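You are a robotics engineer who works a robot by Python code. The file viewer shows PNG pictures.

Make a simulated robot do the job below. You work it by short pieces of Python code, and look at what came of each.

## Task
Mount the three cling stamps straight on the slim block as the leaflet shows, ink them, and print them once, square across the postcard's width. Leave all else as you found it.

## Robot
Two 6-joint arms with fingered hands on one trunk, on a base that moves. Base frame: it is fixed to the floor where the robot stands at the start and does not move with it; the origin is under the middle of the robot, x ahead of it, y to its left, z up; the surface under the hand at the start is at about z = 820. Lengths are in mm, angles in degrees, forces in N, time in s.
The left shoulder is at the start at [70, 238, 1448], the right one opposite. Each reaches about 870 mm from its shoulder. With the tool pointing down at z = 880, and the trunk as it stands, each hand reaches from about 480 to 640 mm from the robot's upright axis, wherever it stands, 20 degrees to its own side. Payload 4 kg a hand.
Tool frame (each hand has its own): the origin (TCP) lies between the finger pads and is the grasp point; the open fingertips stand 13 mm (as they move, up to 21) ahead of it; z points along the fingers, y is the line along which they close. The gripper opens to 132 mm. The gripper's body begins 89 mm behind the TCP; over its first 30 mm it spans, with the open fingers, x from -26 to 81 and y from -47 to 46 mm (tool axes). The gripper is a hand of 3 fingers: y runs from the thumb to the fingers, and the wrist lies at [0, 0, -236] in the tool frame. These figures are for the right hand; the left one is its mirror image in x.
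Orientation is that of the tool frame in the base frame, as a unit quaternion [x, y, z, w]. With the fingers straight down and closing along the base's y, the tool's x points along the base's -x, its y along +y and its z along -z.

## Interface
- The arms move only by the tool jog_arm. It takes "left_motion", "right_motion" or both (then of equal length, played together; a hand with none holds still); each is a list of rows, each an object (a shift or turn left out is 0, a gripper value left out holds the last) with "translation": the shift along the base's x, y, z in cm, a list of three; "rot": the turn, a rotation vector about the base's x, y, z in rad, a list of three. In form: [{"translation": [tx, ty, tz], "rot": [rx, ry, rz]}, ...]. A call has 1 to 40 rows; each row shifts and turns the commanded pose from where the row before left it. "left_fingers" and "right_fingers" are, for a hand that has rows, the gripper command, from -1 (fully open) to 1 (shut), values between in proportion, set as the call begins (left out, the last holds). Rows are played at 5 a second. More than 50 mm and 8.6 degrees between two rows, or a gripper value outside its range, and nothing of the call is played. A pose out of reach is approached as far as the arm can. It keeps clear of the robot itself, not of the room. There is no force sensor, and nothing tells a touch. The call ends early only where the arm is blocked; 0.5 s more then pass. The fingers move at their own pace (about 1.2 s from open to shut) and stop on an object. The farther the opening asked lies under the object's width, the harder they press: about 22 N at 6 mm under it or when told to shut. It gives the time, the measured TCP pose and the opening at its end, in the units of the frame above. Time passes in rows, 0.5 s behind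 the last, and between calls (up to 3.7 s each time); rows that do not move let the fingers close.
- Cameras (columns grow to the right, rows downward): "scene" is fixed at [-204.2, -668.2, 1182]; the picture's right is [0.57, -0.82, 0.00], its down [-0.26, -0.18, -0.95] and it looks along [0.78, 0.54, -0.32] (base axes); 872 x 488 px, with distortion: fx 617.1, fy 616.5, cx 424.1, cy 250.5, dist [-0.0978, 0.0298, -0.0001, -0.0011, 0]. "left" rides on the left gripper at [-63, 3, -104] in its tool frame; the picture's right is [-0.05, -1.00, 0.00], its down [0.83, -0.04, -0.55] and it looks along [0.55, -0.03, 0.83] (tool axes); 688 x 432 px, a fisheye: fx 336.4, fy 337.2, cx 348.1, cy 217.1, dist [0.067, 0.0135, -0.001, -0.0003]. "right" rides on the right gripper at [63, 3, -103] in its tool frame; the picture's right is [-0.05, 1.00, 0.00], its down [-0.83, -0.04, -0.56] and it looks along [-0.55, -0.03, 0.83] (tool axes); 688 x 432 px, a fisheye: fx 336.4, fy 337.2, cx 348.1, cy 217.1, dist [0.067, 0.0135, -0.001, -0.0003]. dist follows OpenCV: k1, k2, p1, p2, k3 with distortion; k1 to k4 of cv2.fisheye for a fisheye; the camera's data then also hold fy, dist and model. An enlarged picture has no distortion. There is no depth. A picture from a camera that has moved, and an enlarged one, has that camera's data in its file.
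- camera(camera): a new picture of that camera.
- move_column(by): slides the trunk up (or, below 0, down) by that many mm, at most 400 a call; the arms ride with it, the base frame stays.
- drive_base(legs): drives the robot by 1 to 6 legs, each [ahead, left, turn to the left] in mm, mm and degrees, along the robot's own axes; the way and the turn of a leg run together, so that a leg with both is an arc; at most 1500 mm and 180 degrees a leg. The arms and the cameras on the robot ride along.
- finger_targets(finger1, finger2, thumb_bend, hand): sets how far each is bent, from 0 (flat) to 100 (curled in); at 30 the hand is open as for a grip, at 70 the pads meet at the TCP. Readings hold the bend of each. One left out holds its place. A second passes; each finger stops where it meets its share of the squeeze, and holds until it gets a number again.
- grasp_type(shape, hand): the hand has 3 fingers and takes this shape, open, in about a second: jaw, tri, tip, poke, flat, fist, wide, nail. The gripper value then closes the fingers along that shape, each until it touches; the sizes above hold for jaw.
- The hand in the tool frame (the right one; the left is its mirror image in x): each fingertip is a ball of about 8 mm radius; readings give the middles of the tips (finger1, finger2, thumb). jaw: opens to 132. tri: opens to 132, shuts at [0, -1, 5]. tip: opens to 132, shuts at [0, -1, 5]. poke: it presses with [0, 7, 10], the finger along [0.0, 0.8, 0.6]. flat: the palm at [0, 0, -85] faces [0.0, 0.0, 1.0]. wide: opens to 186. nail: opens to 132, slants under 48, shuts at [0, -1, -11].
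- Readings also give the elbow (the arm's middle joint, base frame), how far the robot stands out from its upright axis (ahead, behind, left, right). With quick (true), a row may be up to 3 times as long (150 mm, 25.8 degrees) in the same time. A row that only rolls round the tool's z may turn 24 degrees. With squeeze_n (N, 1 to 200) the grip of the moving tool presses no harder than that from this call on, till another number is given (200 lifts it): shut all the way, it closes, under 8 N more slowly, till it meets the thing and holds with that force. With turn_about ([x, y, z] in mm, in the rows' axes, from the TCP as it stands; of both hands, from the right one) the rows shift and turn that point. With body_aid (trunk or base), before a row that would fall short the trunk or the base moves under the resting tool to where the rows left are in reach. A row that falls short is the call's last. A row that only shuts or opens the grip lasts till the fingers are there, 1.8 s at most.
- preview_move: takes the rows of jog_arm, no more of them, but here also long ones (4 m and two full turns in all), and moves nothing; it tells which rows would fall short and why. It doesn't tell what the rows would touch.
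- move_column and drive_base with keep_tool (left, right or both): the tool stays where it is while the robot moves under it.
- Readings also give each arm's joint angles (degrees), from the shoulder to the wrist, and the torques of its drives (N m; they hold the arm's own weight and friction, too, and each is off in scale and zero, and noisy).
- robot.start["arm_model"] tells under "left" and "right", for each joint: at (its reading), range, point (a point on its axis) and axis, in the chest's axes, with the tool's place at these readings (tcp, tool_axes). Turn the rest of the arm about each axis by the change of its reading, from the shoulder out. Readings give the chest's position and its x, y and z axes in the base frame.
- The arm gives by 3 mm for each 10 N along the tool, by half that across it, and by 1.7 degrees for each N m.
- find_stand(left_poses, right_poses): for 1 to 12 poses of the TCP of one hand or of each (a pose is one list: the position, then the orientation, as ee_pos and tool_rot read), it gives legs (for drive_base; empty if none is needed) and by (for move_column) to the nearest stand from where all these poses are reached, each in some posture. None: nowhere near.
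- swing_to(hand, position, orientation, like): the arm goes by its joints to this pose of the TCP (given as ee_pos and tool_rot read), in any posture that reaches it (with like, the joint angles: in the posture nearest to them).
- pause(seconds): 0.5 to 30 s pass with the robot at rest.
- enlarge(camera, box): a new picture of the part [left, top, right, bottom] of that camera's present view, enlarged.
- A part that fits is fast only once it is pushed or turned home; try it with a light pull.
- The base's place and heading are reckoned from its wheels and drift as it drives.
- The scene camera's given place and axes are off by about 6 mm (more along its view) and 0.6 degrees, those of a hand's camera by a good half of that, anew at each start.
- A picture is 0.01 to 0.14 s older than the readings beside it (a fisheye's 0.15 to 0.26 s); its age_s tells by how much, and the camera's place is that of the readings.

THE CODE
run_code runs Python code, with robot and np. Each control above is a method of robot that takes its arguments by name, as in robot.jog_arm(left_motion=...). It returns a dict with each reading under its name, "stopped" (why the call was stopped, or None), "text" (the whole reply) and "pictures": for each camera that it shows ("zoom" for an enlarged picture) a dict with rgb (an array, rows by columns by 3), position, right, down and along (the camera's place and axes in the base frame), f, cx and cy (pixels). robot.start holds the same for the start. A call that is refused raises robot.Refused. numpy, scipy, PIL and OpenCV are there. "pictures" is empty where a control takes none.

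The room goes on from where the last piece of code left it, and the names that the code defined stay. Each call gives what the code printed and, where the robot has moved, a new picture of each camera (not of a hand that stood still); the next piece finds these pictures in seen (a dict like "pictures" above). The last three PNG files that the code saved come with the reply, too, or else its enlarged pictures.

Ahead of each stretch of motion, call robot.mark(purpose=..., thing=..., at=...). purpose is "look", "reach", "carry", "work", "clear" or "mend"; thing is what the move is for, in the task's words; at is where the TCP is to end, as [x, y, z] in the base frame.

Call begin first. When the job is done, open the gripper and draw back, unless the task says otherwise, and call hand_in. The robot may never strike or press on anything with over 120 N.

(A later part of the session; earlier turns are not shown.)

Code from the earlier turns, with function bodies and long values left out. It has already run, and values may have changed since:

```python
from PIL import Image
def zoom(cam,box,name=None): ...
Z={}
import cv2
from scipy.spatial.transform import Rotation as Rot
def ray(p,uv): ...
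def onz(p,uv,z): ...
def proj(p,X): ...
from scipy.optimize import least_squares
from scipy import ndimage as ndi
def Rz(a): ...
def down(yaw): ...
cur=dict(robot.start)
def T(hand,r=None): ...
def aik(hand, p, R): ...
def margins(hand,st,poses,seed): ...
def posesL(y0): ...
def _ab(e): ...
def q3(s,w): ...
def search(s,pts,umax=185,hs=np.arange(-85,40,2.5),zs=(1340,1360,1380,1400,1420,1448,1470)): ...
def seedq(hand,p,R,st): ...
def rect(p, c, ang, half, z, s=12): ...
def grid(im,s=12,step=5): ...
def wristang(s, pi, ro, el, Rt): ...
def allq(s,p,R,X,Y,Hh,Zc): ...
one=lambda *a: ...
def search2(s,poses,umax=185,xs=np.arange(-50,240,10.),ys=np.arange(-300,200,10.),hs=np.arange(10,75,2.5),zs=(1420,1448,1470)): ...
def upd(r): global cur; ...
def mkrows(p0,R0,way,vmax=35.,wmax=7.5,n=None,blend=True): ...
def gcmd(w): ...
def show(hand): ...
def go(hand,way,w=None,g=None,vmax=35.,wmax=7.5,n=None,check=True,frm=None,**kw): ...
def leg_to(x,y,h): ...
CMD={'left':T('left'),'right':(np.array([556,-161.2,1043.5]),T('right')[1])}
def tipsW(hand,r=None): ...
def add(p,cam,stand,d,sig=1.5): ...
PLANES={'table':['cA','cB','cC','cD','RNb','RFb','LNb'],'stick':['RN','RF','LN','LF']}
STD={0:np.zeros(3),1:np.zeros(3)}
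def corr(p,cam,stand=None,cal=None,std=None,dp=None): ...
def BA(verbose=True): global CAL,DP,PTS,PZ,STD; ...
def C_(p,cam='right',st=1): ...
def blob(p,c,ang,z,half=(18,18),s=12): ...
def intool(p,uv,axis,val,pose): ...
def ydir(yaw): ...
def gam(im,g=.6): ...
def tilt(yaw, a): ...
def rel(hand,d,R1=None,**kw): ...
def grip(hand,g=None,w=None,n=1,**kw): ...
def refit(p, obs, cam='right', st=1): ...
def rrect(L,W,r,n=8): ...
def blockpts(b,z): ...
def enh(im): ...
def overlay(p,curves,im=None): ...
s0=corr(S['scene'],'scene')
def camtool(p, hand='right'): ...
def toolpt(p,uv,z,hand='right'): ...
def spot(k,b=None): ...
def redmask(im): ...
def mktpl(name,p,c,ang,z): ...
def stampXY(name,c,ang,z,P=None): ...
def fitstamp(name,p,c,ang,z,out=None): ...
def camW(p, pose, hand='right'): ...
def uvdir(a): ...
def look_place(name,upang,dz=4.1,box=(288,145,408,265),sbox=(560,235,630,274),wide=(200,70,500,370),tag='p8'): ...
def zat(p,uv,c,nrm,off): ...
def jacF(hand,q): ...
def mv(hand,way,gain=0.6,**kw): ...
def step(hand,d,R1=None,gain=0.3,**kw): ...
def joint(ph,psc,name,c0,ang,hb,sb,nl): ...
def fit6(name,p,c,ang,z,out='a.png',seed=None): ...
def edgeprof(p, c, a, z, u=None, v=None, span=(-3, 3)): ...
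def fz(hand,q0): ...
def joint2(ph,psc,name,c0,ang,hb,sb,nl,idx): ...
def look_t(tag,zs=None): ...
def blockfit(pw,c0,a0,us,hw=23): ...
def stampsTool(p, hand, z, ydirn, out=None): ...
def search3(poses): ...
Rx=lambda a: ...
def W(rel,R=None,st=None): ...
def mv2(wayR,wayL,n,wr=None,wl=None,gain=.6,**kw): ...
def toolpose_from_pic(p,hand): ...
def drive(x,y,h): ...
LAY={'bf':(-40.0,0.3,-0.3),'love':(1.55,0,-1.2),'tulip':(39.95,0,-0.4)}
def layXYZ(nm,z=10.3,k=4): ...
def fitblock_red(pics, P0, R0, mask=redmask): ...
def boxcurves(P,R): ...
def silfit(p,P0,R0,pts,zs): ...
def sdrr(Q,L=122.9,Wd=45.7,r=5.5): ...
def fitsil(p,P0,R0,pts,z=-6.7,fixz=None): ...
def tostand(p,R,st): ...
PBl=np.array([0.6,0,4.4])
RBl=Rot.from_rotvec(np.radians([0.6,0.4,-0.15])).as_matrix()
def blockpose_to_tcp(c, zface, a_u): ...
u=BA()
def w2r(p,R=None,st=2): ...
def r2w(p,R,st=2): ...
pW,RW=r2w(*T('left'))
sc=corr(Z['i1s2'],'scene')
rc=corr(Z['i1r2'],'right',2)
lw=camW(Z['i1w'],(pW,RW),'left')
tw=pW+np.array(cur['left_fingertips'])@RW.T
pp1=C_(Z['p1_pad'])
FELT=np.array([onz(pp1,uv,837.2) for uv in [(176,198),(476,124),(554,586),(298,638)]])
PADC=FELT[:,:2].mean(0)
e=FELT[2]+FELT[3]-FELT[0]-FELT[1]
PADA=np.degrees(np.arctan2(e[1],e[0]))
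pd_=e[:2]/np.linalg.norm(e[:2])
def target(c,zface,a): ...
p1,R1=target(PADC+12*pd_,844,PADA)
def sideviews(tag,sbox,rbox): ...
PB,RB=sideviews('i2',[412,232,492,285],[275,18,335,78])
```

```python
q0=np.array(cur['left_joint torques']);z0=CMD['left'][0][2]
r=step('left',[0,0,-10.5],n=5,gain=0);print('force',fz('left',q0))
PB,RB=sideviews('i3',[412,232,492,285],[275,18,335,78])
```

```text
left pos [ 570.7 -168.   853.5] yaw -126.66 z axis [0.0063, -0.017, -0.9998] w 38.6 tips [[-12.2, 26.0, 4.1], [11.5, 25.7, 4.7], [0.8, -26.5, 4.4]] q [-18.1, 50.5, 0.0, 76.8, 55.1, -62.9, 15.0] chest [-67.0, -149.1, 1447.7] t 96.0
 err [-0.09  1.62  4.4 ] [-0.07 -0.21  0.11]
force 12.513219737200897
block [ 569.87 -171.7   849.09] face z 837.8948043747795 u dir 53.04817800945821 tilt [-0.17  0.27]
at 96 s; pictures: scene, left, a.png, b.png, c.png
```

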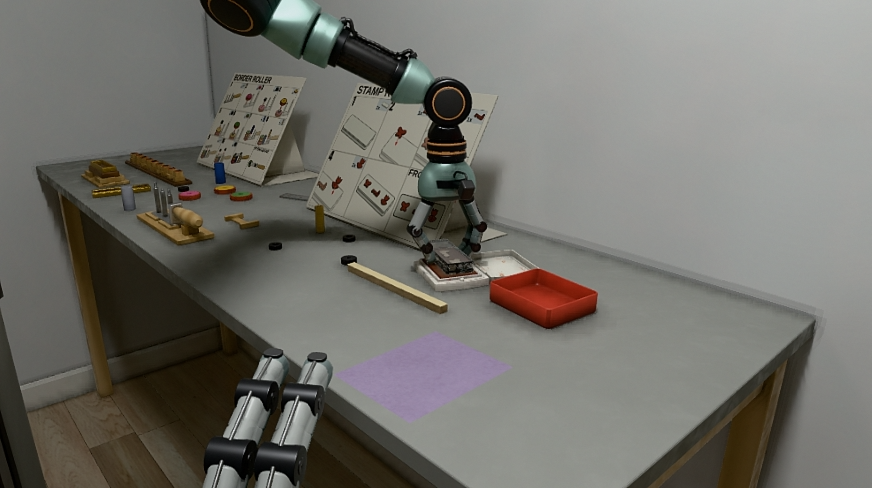

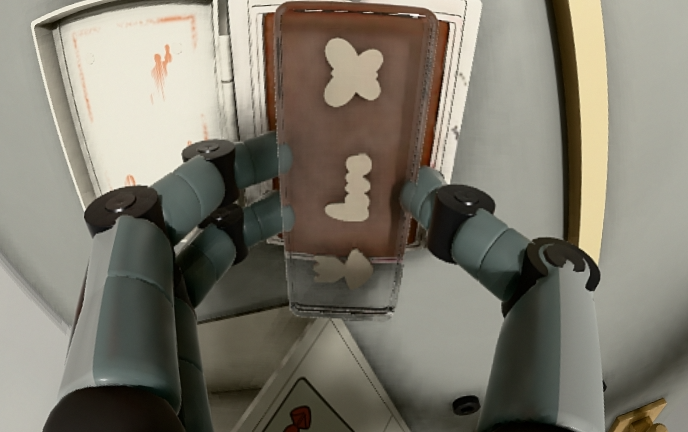

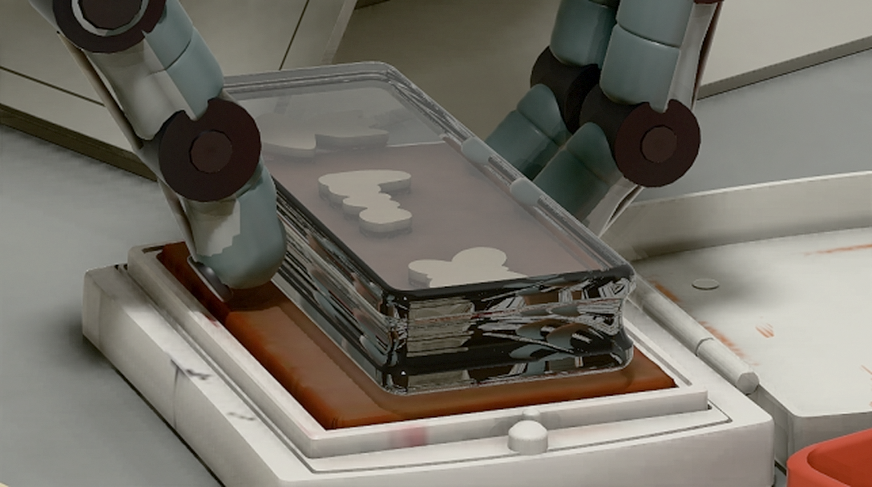

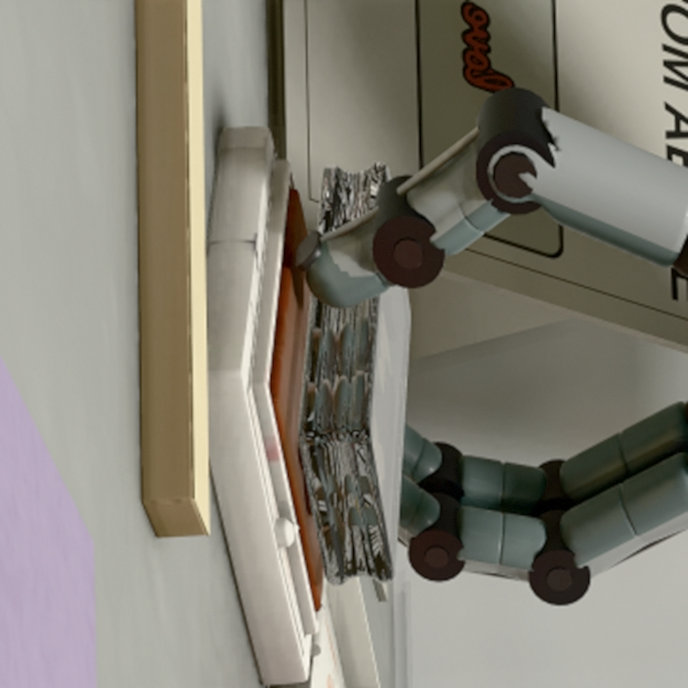

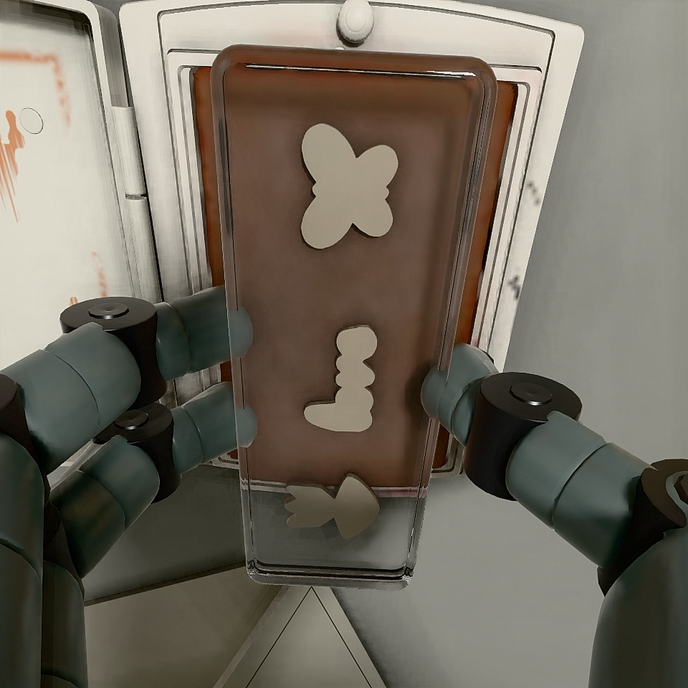

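```python
p,R=CMD['left'];sh=w2r(np.r_[-24*pd_,0])-w2r([0,0,0.])
rows=mkrows(p,R,[(p+[0,0,14],R),(p+sh*0.15+[0,0,17],R),(p+sh*0.85+[0,0,17],R),(p+sh+[0,0,14],R),(p+sh+[0,0,9],R)],n=7)
rows+=mkrows(p+sh+[0,0,9],R,[(p+sh+[0,0,-0.5],R)],n=4)+[{}]
robot.mark(purpose='work',thing='ink the stamps on the ink pad',at=[*map(float,(p+sh)[:2]),853])
r=upd(robot.jog_arm(left_motion=rows));CMD['left']=(p+sh+[0,0,-0.5],R);show('left');print('force',fz('left',q0),T('left')[0]-CMD['left'][0])
PB,RB=sideviews('i4',[412,232,492,285],[275,18,335,78])
```

```text
left pos [ 557.2 -188.7  855. ] yaw -126.76 z axis [0.0054, -0.0152, -0.9999] w 38.6 tips [[-12.2, 26.0, 4.1], [12.7, 25.1, 3.5], [0.8, -26.5, 4.4]] q [-16.7, 48.0, 0.0, 79.3, 51.4, -65.4, 17.6] chest [-68.5, -150.4, 1448.6] t 98.5
force 10.265104616825091 [0.73 0.18 6.4 ]
block [ 556.21 -192.29  850.6 ] face z 839.3951984240078 u dir 52.94591444142649 tilt [-0.11  0.17]
at 99 s; pictures: scene, left, a.png, b.png, c.png
```

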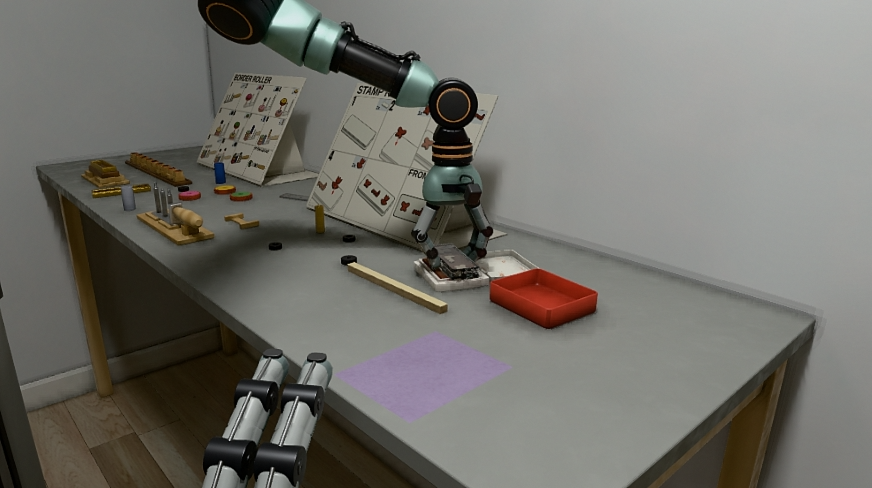

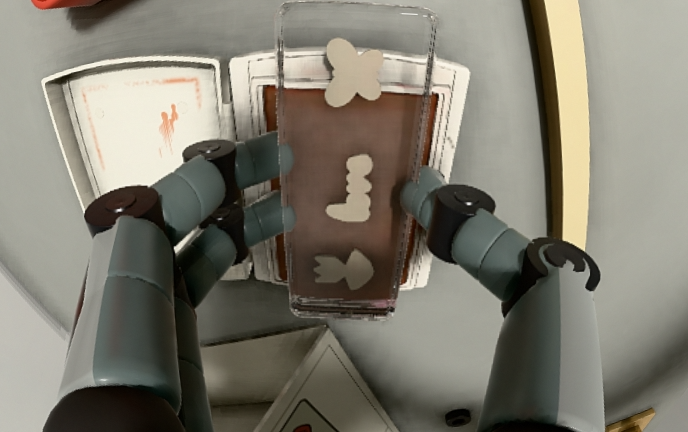

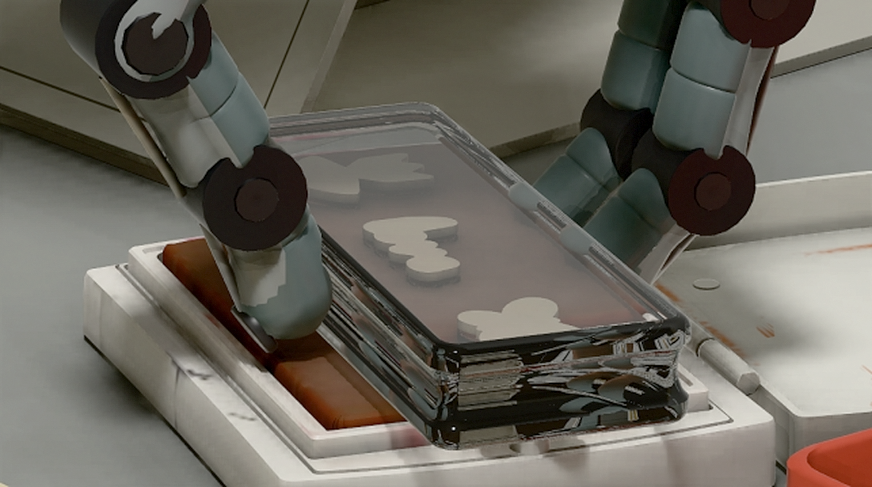

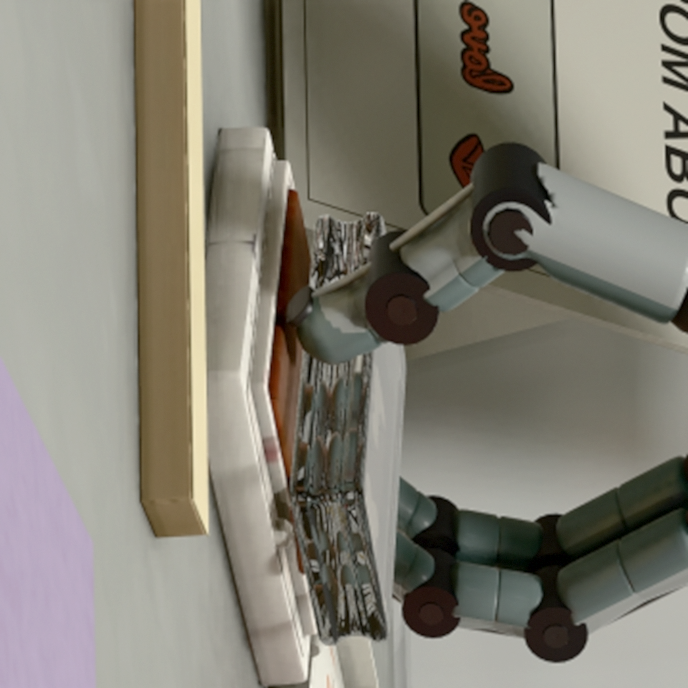

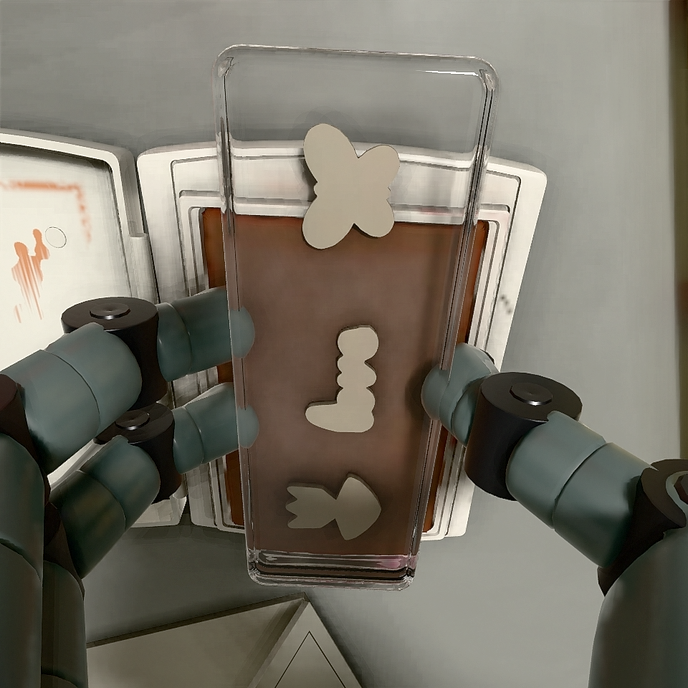

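```python
p,R=CMD['left']
CA=np.degrees(np.arctan2(*(PTS['cA']+PTS['cD']-PTS['cB']-PTS['cC'])[1::-1]));CARD=np.mean([PTS[k][:2] for k in ['cA','cB','cC','cD']],0);print(CA,CARD)
ax=np.array([np.cos(np.radians(115)),np.sin(np.radians(115)),0]);Rk=Rot.from_rotvec(ax*np.radians(38)).as_matrix()@down(-110);print(Rk[:,2])
pk=np.array([420,-255,935.])
robot.mark(purpose='look',thing='ink on the stamps, on the way to the postcard',at=[*pk])
r=mv('left',[(p+[0,0,12],R),(p+[0,0,30],R),(p+[-30,-15,62],Rot.from_rotvec(ax*np.radians(8)).as_matrix()@down(-123)),(pk,Rk)],vmax=24,wmax=6)
if r:
    pW,RW=r2w(*T('left'))
    uv=proj(corr(robot.camera(camera='right')['pictures']['right'],'right',2),pW)[0];print(uv)
    Z['k1r']=zoom('right',[uv[0]-45,max(0,uv[1]-45),uv[0]+45,max(0,uv[1]-45)+90]);Image.fromarray(gam(Z['k1r']['rgb'],.7)).save('a.png')
    uv=proj(s0,pW)[0];Z['k1s']=zoom('scene',[uv[0]-60,uv[1]-45,uv[0]+60,uv[1]+45]);Image.fromarray(gam(Z['k1s']['rgb'],.7)).save('b.png')
```

```text
78.06799353717496 [ 296.74 -318.69]
[-0.56 -0.26 -0.79]
left pos [ 421.8 -254.7  935.8] yaw -116.67 z axis [-0.5571, -0.2564, -0.7899] w 38.5 tips [[-12.2, 26.0, 4.1], [12.7, 25.1, 3.5], [0.8, -26.5, 4.4]] q [-19.6, 53.0, 0.0, 86.5, 93.1, -76.0, 27.7] chest [-64.5, -150.9, 1448.1] t 101.1
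 err [1.8 0.3 0.8] [ 0.25 -0.07 -0.03]
[344.87  60.57]
at 101 s; pictures: scene, left, a.png, b.png
```

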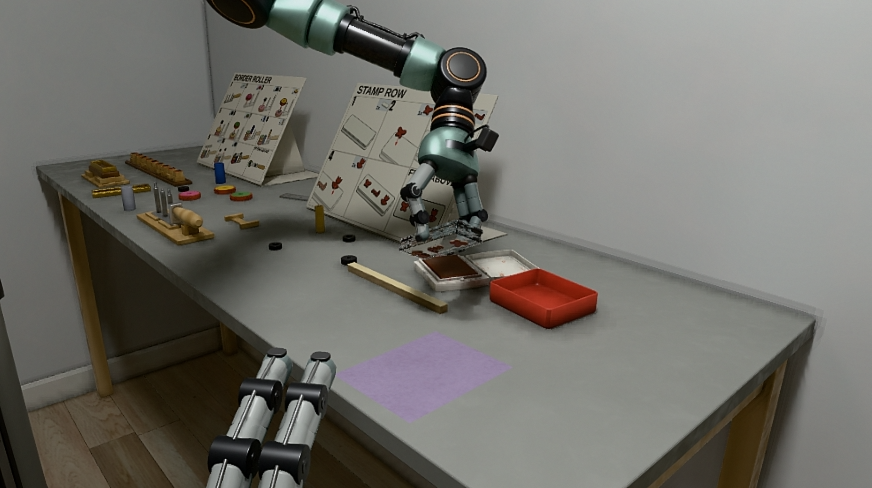

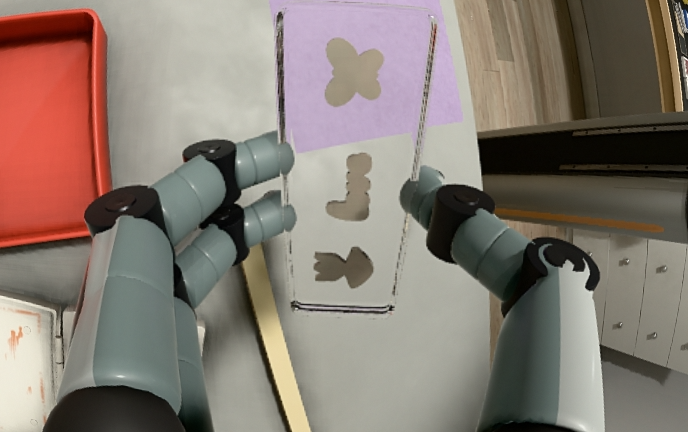

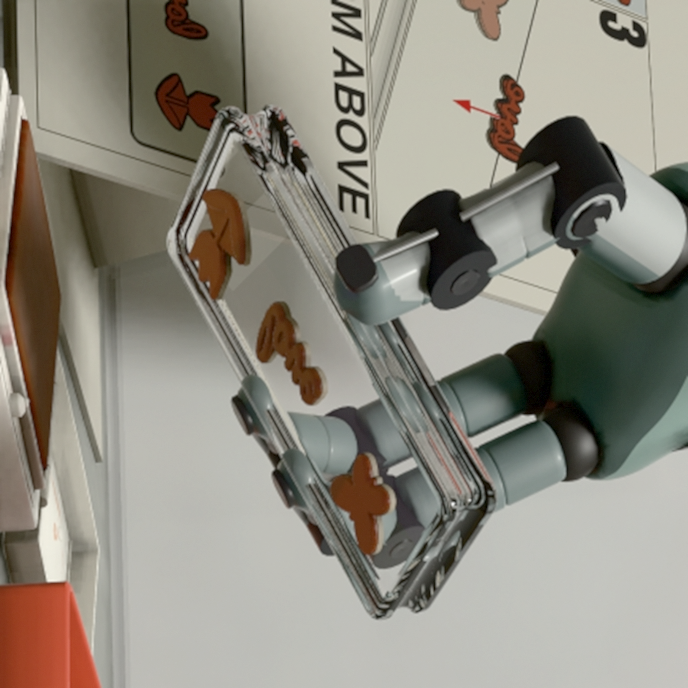

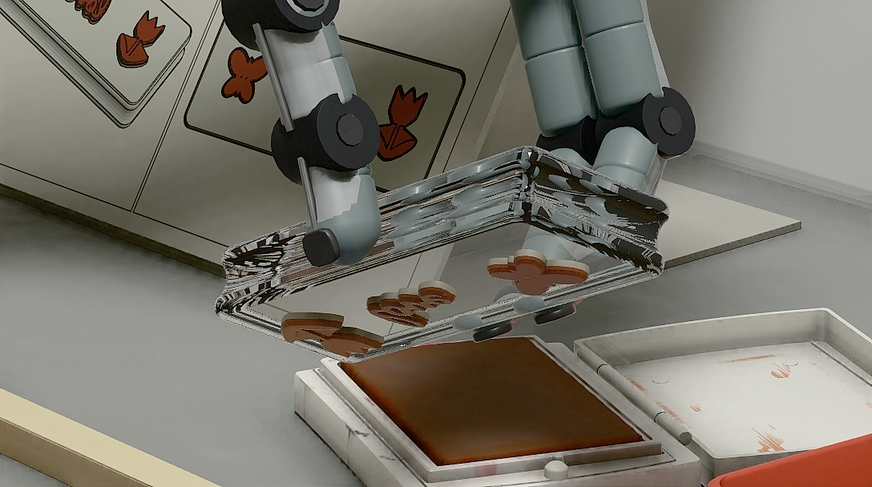

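```python
Z['k2s']=zoom('scene',[408,232,472,264]);Image.fromarray(gam(Z['k2s']['rgb'],.6)).save('a.png')
Z['k2r']=zoom('right',[312,36,368,92]);Image.fromarray(gam(Z['k2r']['rgb'],.6)).save('b.png')
def med(im,x,y,r=4): return np.median(im[y-r:y+r,x-r:x+r].reshape(-1,3),0)
im=Z['k1r']['rgb'];print('inked',[med(im,*q) for q in [(228,215),(210,262),(275,325),(360,500),(368,535)]],'pad',med(im,35,280),'tray',med(im,30,640))
print('bare before',[med(Z['h4r']['rgb'],*q) for q in [(150,450),(525,405)]])
```

```text
inked [array([71. , 33.5,  9. ]), array([74., 34.,  8.]), array([48. , 21.5,  7. ]), array([67., 26.,  7.]), array([67., 26.,  7.])] pad [41.5 26.  10. ] tray [137.  38.  18.]
bare before [array([126.,  47.,  12.]), array([135.,  53.,  19.])]
at 101 s; pictures: a.png, b.png
```

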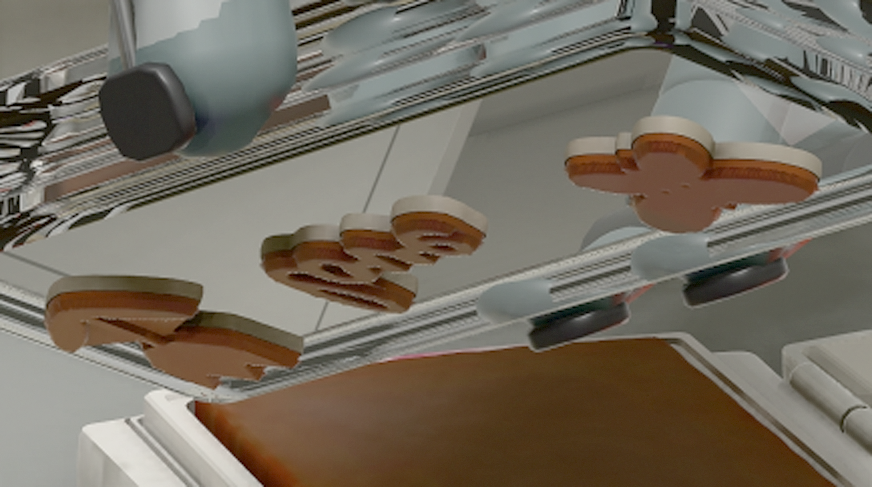

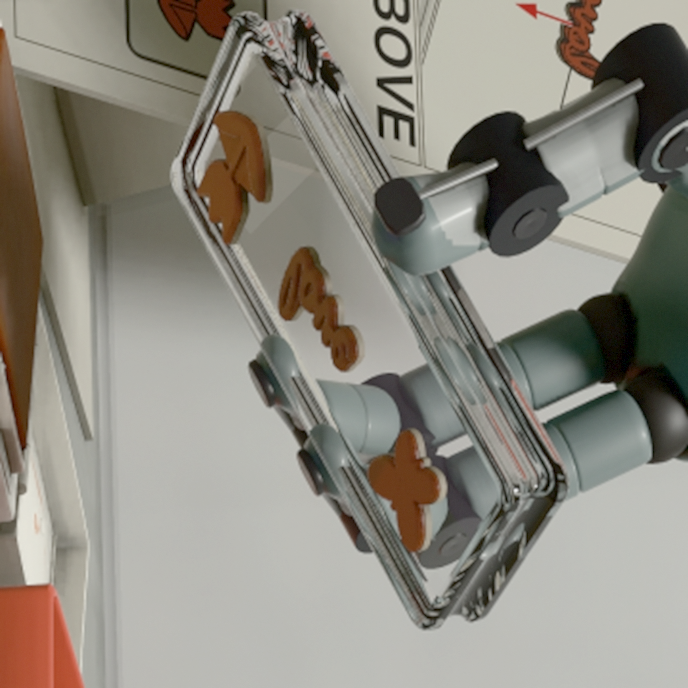

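```python
im=Z['k2s']['rgb']
def rep(nm,pts):
    v=np.mean([med(im,x,y,3) for x,y in pts],0);print(nm,v,'G/R',round(v[1]/v[0],3),'B/R',round(v[2]/v[0],3))
rep('bf face',[(670,205),(760,192),(610,180)]);rep('bf side',[(670,143),(760,170),(590,164)]);rep('bf foam',[(670,125),(760,152),(590,146)])
rep('love face',[(420,250),(300,268),(390,303)]);rep('love side',[(425,222),(365,238),(320,250)]);rep('love foam',[(425,205),(365,220),(320,233)])
rep('tulip face',[(65,330),(200,362),(250,362)]);rep('tulip side',[(120,300),(240,340),(170,307)]);rep('tulip foam',[(120,284),(240,323),(170,290)])
im=Z['k2r']['rgb'];rep('r bf',[(408,485),(412,530),(385,470)]);rep('r tulip',[(250,170),(225,200),(235,130)]);rep('r love',[(300,275),(325,315),(340,345)])
f=cv2.GaussianBlur(im.astype('f4'),(0,0),1.5);ratio=f[...,1]/(f[...,0]+1)
a=cv2.applyColorMap(np.clip((ratio-.3)/.3*255,0,255).astype('u1'),cv2.COLORMAP_JET)[...,::-1]
f=cv2.GaussianBlur(Z['k2s']['rgb'].astype('f4'),(0,0),1.5);ratio=f[...,1]/(f[...,0]+1)
b=cv2.applyColorMap(np.clip((ratio-.3)/.4*255,0,255).astype('u1'),cv2.COLORMAP_JET)[...,::-1]
Image.fromarray(cv2.resize(a[80:600,150:500],None,fx=1.6,fy=1.6)).save('a.png');Image.fromarray(b).save('b.png')
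Image.fromarray(cv2.resize(np.clip(im[80:600,150:500]*2.4,0,255).astype('u1'),None,fx=1.8,fy=1.8,interpolation=cv2.INTER_CUBIC)).save('c.png')
```

```text
bf face [64.67 36.67 24.83] G/R 0.567 B/R 0.384
bf side [61.   19.83  6.  ] G/R 0.325 B/R 0.098
bf foam [126.67 117.33 101.67] G/R 0.926 B/R 0.803
love face [66.67 46.33 28.33] G/R 0.695 B/R 0.425
love side [49.17 16.83  5.33] G/R 0.342 B/R 0.108
love foam [101.67  94.    80.  ] G/R 0.925 B/R 0.787
tulip face [75.   45.67 24.67] G/R 0.609 B/R 0.329
tulip side [48.17 16.33  4.17] G/R 0.339 B/R 0.087
tulip foam [44.   36.33 19.83] G/R 0.826 B/R 0.451
r bf [60.17 23.33  6.17] G/R 0.388 B/R 0.102
r tulip [65.83 30.67  7.67] G/R 0.466 B/R 0.116
r love [46.17 20.17  5.  ] G/R 0.437 B/R 0.108
at 101 s; pictures: a.png, b.png, c.png
```

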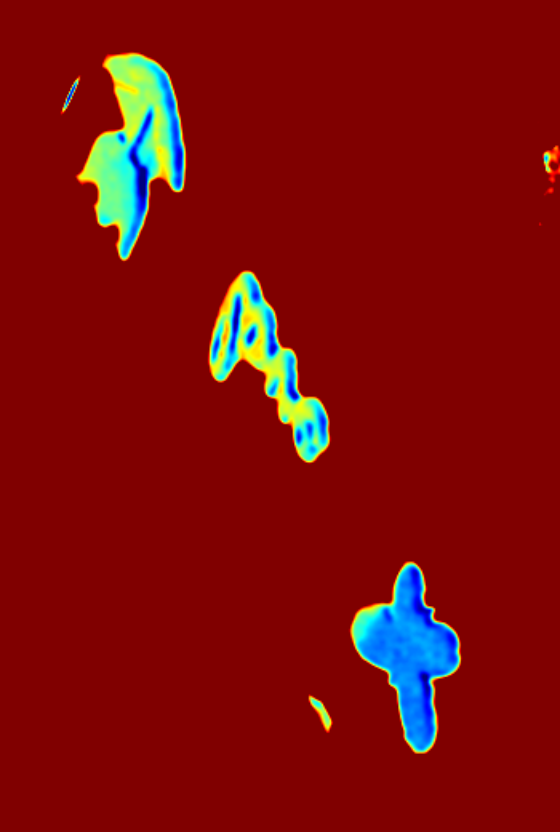

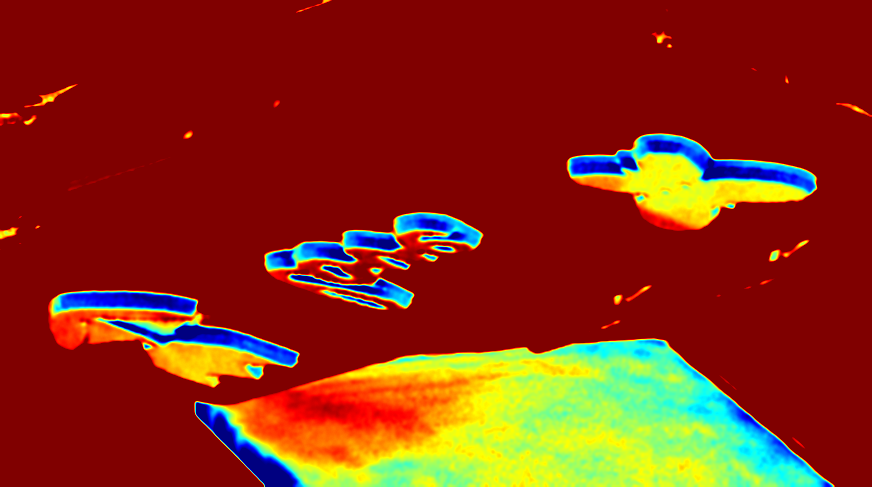

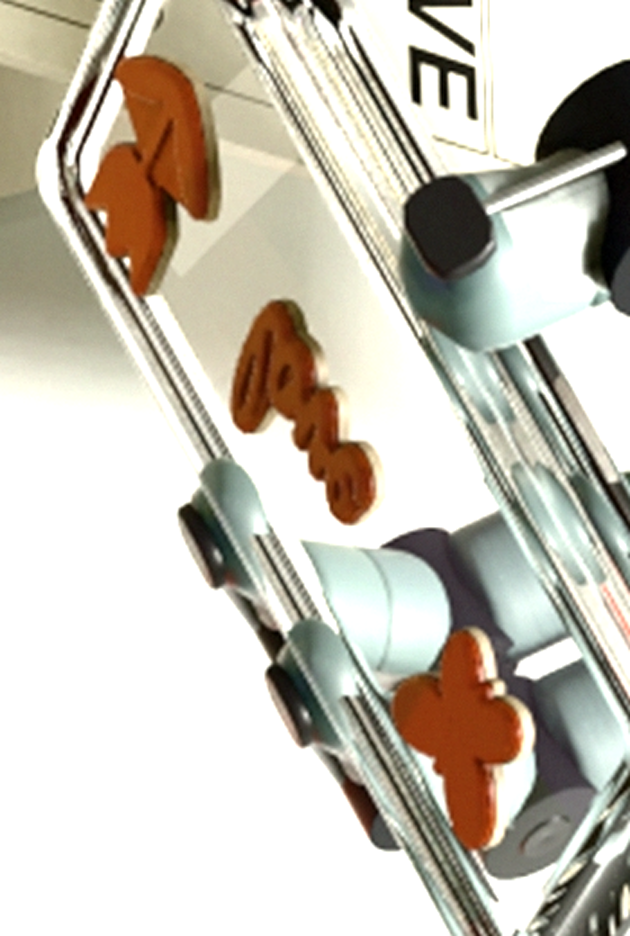

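```python
ct=camtool(Z['i4l'],'left')
def snap(p,P,R,z=-6.7):
    # silhouette points: outermost strong edge along normals of the predicted outline
    g=cv2.GaussianBlur(p['rgb'].astype('f4').mean(2),(0,0),.8);out=[]
    S_=[((u,s*22.85),(0,s)) for u in (-52,-44,-36,-28,32,40,48,54) for s in (-1,1)]+[((s*61.45,v),(s,0)) for v in (-14,-7,0,7,14) for s in (-1,1)]
    for (u,v),n in S_:
        t=np.arange(-1.2,2.01,.05);X=P+np.c_[u+n[0]*t,v+n[1]*t,np.full(len(t),z)]@R.T;uv=proj(p,X)
        val=ndi.map_coordinates(g,[uv[:,1],uv[:,0]],order=1);d=np.abs(np.gradient(val));k=np.nonzero(d>.5*d.max())[0]
        j=k[-1]
        while j>0 and d[j-1]>d[j]: j-=1
        out.append(uv[j])
    return np.array(out)
def fitsil2(p,P0,R0):
    pts=snap(p,P0,R0);D=np.array([ray(p,uv)[1] for uv in pts]);o=np.array(p['position'])
    def fr(x): return P0+x[:3],R0@Rot.from_rotvec(np.radians(x[3:6])).as_matrix()
    def f(x):
        P,R=fr(x);oo=R.T@(o-P)-[0,0,-6.7];dd=D@R;Q=oo+dd*(-oo[2]/dd[:,2:]);return np.r_[sdrr(Q)/.1,x[3]/1.]
    s=least_squares(f,np.zeros(6),loss='cauchy');P,R=fr(s.x);print('sil',P,np.degrees(Rot.from_matrix(R).as_rotvec()),'med',round(np.median(abs(s.fun[:-1]))*.1,2));return P,R
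Z['k3l']=zoom('left',[170,0,530,360])
for k in ['h4l','i2l','i3l','i4l','k3l']: print(k,end=' ');fitsil2(camtool(Z[k],'left'),PBl,RBl)
def tiltu(R,a):  # a>0 raises the +u (tulip) end
    u=(R@RBl)[:,0];ax=np.cross(u,[0,0,1.]);return Rot.from_rotvec(ax/np.linalg.norm(ax)*np.radians(a)).as_matrix()@R
p1,R1=target(PADC+19*pd_,845,PADA);R1=tiltu(R1,0.75);print(np.degrees((R1@RBl)[2,:2]))
robot.mark(purpose='mend',thing='ink the butterfly stamp, which took too little',at=[*map(float,p1[:2]),853])
r=mv('left',[(np.r_[p1[:2]+[-35,-18],905],Rot.from_rotvec(ax*np.radians(6)).as_matrix()@R1),(p1+[0,0,22],R1),(p1,R1)],vmax=26,wmax=6,gain=.6)
PB,RB=sideviews('i5',[412,232,492,285],[275,18,335,78])
```

```text
h4l sil [0.59 0.12 4.21] [ 1.36  0.1  -0.14] med 0.07
i2l sil [ 0.56 -0.36  1.74] [ 0.17 -2.45  0.28] med 0.09
i3l sil [ 0.86 -0.3   3.66] [ 1.92  0.28 -0.13] med 0.04
i4l sil [ 0.86 -0.53  3.76] [ 0.63  0.73 -0.34] med 0.21
k3l sil [0.87 0.08 5.8 ] [-0.37  2.25  0.42] med 0.11
[ 0.75 -0.  ]
left pos [ 575.2 -163.2  859.7] yaw -127.02 z axis [0.0098, -0.0018, -0.9999] w 38.1 tips [[-12.2, 26.0, 4.1], [12.7, 25.1, 3.5], [0.8, -26.5, 4.4]] q [-19.5, 52.0, 0.0, 78.5, 55.4, -63.3, 16.3] chest [-64.6, -150.8, 1448.1] t 103.6
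 err [ 0.84  0.03 -0.9 ] [-0.02  0.13 -0.24]
block [ 574.43 -166.87  855.3 ] face z 844.1029104989569 u dir 52.69248647178583 tilt [ 0.66 -0.09]
at 104 s; pictures: scene, left, a.png, b.png, c.png
```

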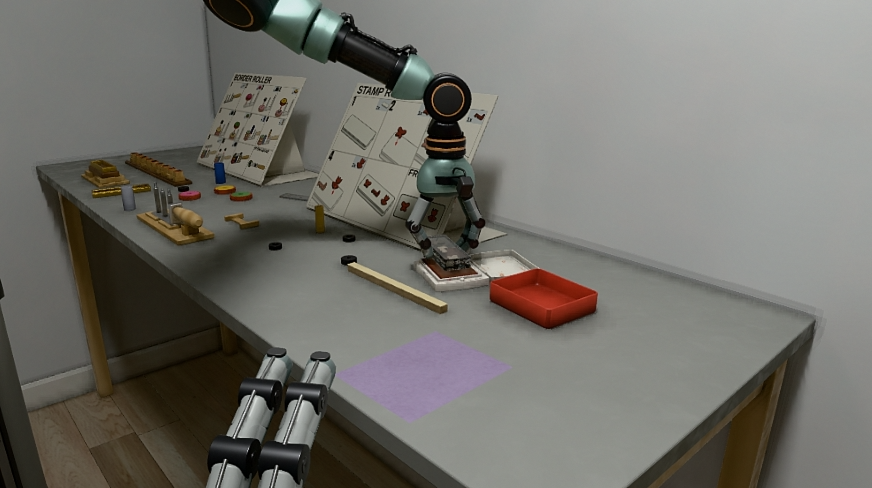

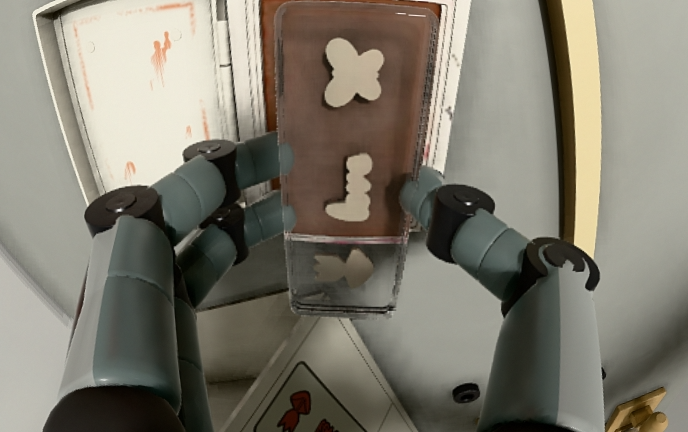

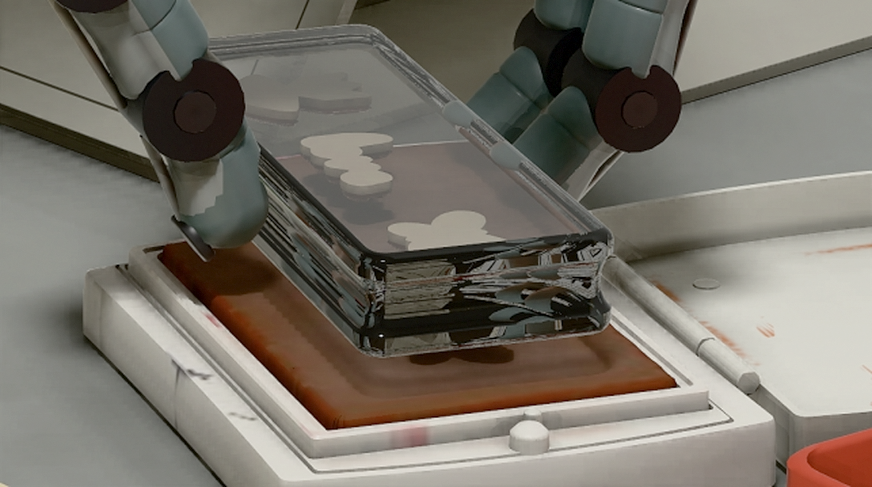

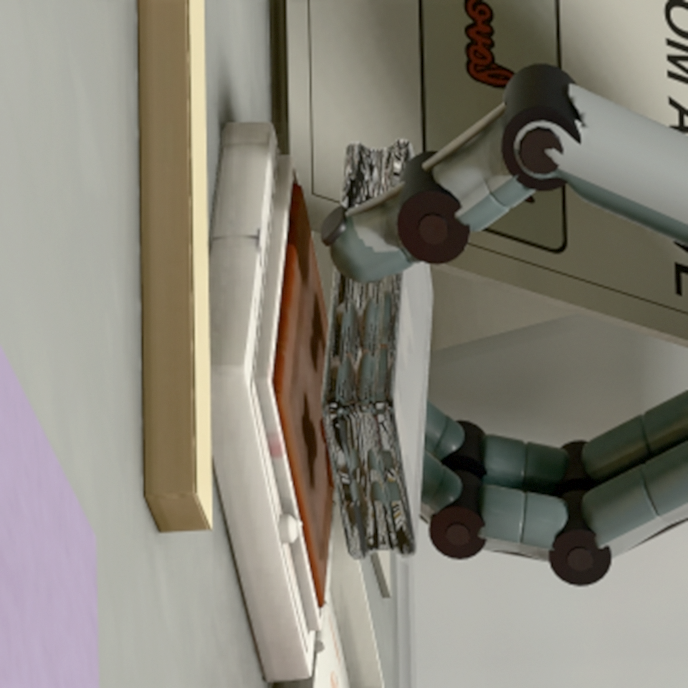

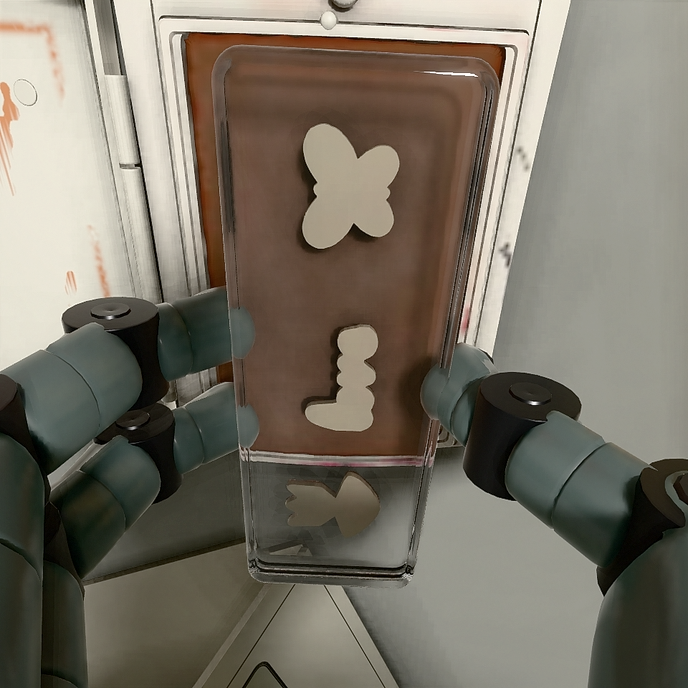

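```python
print(T('left')); print(CMD['left'])
print({k:v for k,v in cur.items() if k not in ('pictures','text')})
```

```text
(array([ 575.2, -163.2,  859.7]), array([[ 0.6 ,  0.8 ,  0.01],
       [ 0.8 , -0.6 , -0.  ],
       [ 0.  ,  0.01, -1.  ]]))
(array([ 574.86, -163.21,  860.06]), array([[ 0.6 ,  0.8 ,  0.01],
       [ 0.8 , -0.6 , -0.  ],
       [ 0.01,  0.01, -1.  ]]))
{'stopped': None, 'time_s': 103.6, 'left_ee_pos': [575.2, -163.2, 859.7], 'left_tool_rot': [0.895, 0.446, 0.004, 0.003], 'left_width': 38.1, 'left_shape': 'jaw', 'left_bend': [60.0, 60.0, 58.0], 'left_fingertips': [[-12.2, 26.0, 4.1], [12.7, 25.1, 3.5], [0.8, -26.5, 4.4]], 'left_joint angles': [-19.5, 52.0, 0.0, 78.5, 55.4, -63.3, 16.3], 'left_joint torques': [3.43, 12.69, 2.16, 4.61, -0.2, -0.06, -0.13], 'left_elbow': [386.2, 44.2, 1251.4], 'right_ee_pos': [-20.7, -461.7, 945.0], 'right_tool_rot': [0.372, 0.603, 0.601, 0.369], 'right_width': 131.8, 'right_shape': 'nail', 'right_bend': [30.0, 30.0, 29.0], 'right_fingertips': [[12.1, 73.6, 5.2], [-12.6, 74.7, 5.3], [-0.5, -75.7, 4.0]], 'right_joint angles': [-10.1, 12.2, 0.0, 68.3, 101.2, -94.3, -121.3], 'right_joint torques': [3.76, 2.63, 0.57, 4.38, 0.76, -0.53, -0.02], 'right_elbow': [-321.6, -328.4, 1134.8], 'trunk travel left (down, up)': [-894.0, 46.0], 'robot x, y, heading': [-67.5, -144.2, -63.2], 'stands out': [368.0, 270.0, 613.0, 373.0], 'chest position': [-64.6, -150.8, 1448.1], 'chest axes': [[0.4505, -0.8928, -0.0011], [0.8928, 0.4505, -0.0009], [0.0013, -0.0005, 1.0]], 'arm_model': {'left': {'at': [23.83, 0.0, 0.0, 77.35, 0.0, -101.12, 90.01], 'range': [[-66.0, 170.0], [-23.0, 147.0], [0.0, 0.0], [2.0, 144.0], [-164.0, 164.0], [-115.0, 115.0], [-172.0, 172.0]], 'point': [[67.0, 169.2, 0.4], [67.0, 239.0, 0.3], [106.1, 239.0, -87.5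], [224.5, 238.8, -280.4], [329.4, 238.8, -290.0], [539.7, 238.8, -248.0], [539.9, 238.8, -303.0]], 'axis': [[0.0, -1.0, 0.0009], [0.9139, 0.0004, 0.4059], [0.0, 0.0, 0.0], [0.0, -1.0, 0.0009], [-0.9806, -0.0002, -0.1959], [0.0, -1.0, 0.0009], [-0.0031, 0.0009, 1.0]], 'slides': [False, False, False, False, False, False, False], 'tcp': [540.4, 238.6, -484.3], 'tool_axes': [[-1.0, -0.0002, -0.0031], [-0.0002, 1.0, -0.0009], [0.0031, -0.0009, -1.0]]}, 'right': {'at': [-32.02, 84.24, 0.0, 129.61, 64.39, -69.22, -47.28], 'range': [[-66.0, 170.0], [-23.0, 147.0], [0.0, 0.0], [2.0, 144.0], [-164.0, 164.0], [-115.0, 115.0], [-172.0, 172.0]], 'point': [[67.0, -166.5, 0.7], [67.0, -236.3, 0.8], [61.9, -332.0, -7.3], [75.4, -555.3, -42.0], [159.8, -514.2, -89.7], [307.4, -378.2, -165.6], [307.6, -378.3, -220.5]], 'axis': [[0.0, -1.0, 0.0009], [-0.8489, 0.0005, 0.5285], [0.0, 0.0, 0.0], [0.5258, -0.0996, 0.8447], [0.6878, 0.634, -0.3535], [0.6785, -0.7346, 0.0028], [0.0029, -0.0011, -1.0]], 'slides': [False, False, False, False, False, False, False], 'tcp': [308.1, -378.5, -401.9], 'tool_axes': [[-1.0, -0.0001, -0.0029], [0.0, 1.0, -0.0011], [0.0029, -0.0011, -1.0]]}}, "left joints allow a turn about the tool's z of": [190.0, -150.0], "right joints allow a turn about the tool's z of": [290.0, -50.0]}
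at 104 s; pictures: none, as the robot has not moved
```

```python
robot.mark(purpose='work',thing='ink the butterfly stamp on the ink pad',at=[575,-163,851])
q0=np.array(cur['left_joint torques'])
step('left',[0,0,-11.5],n=5,gain=0)
print('fz',fz('left',q0), T('left')[0], cur['left_width'], cur['left_fingertips'])
sideviews('d3',[412,232,492,285],[275,18,335,78])
```

```text
left pos [ 573.6 -163.6  853.8] yaw -127.03 z axis [0.0134, -0.0, -0.9999] w 38.5 tips [[-12.0, 25.1, 3.8], [12.7, 25.1, 3.5], [0.8, -26.5, 4.4]] q [-18.4, 50.7, 0.0, 76.8, 54.4, -63.1, 15.1] chest [-66.8, -150.4, 1446.6] t 104.8
 err [-1.26 -0.39  5.24] [ 0.09 -0.15 -0.1 ]
fz 10.271460709620388 [ 573.6 -163.6  853.8] 38.5 [[-12.0, 25.1, 3.8], [12.7, 25.1, 3.5], [0.8, -26.5, 4.4]]
block [ 572.84 -167.25  849.41] face z 838.2052344732825 u dir 52.69453511056528 tilt [0.86 0.02]
at 105 s; pictures: scene, left, a.png, b.png, c.png
```

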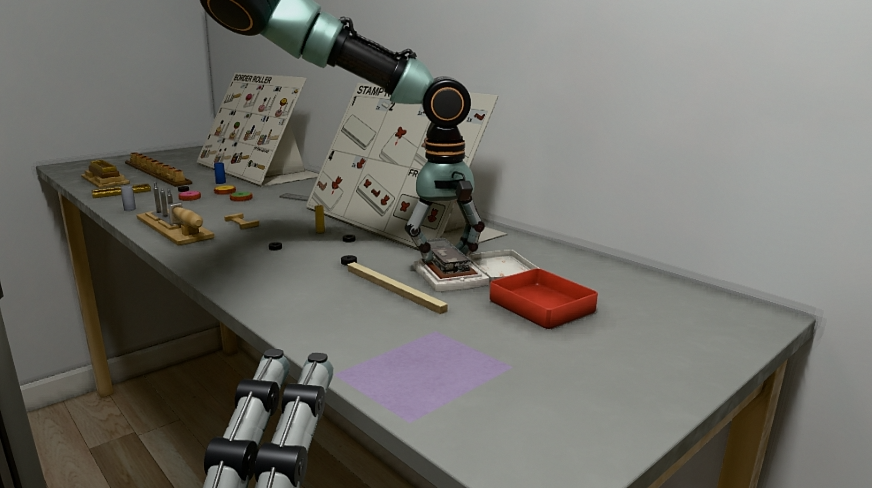

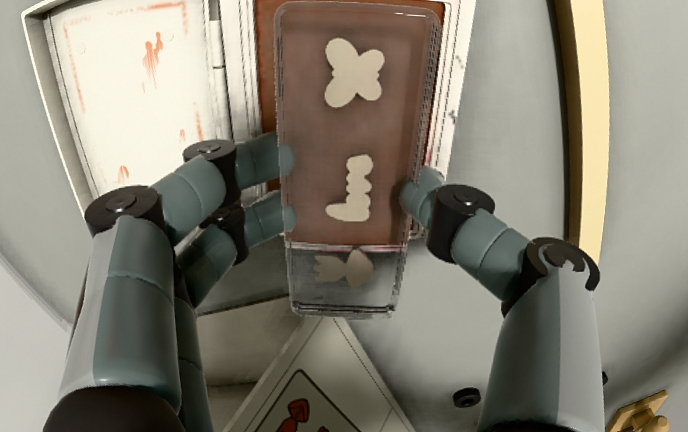

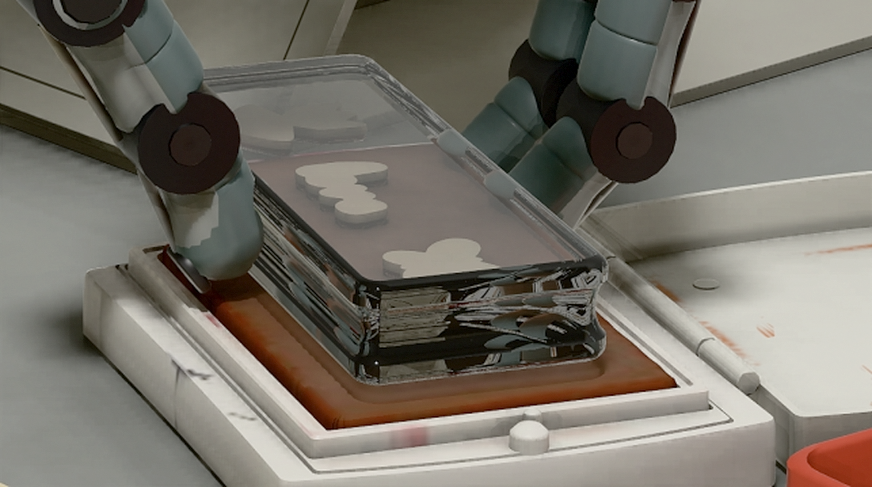

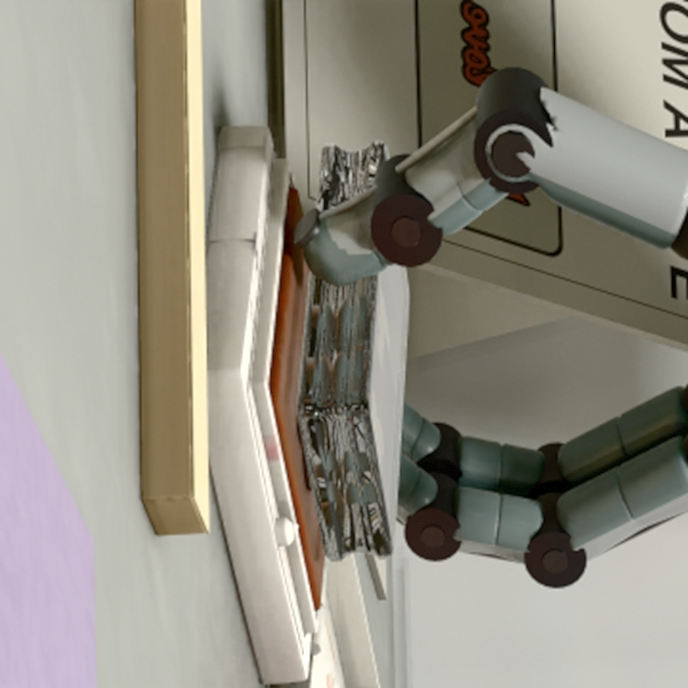

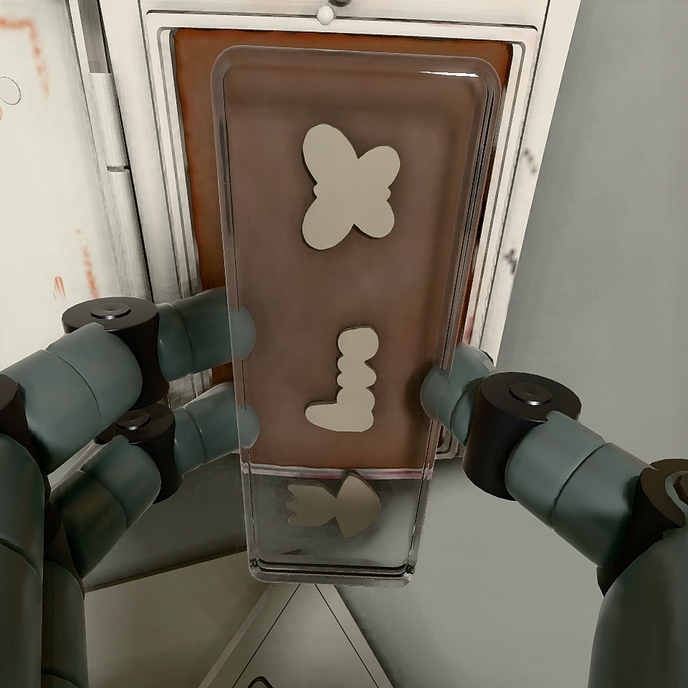

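```python
z=zoom('scene',[300,70,510,250]);Image.fromarray(gam(z['rgb'],.8)).save('a.png')
z=zoom('right',[285,0,450,150]);Image.fromarray(gam(z['rgb'],.8)).rotate(90,expand=True).save('b.png')
z=zoom('right',[285,25,320,70]);Image.fromarray(gam(z['rgb'],.7)).rotate(90,expand=True).save('c.png')
```

```text
at 105 s; pictures: a.png, b.png, c.png
```

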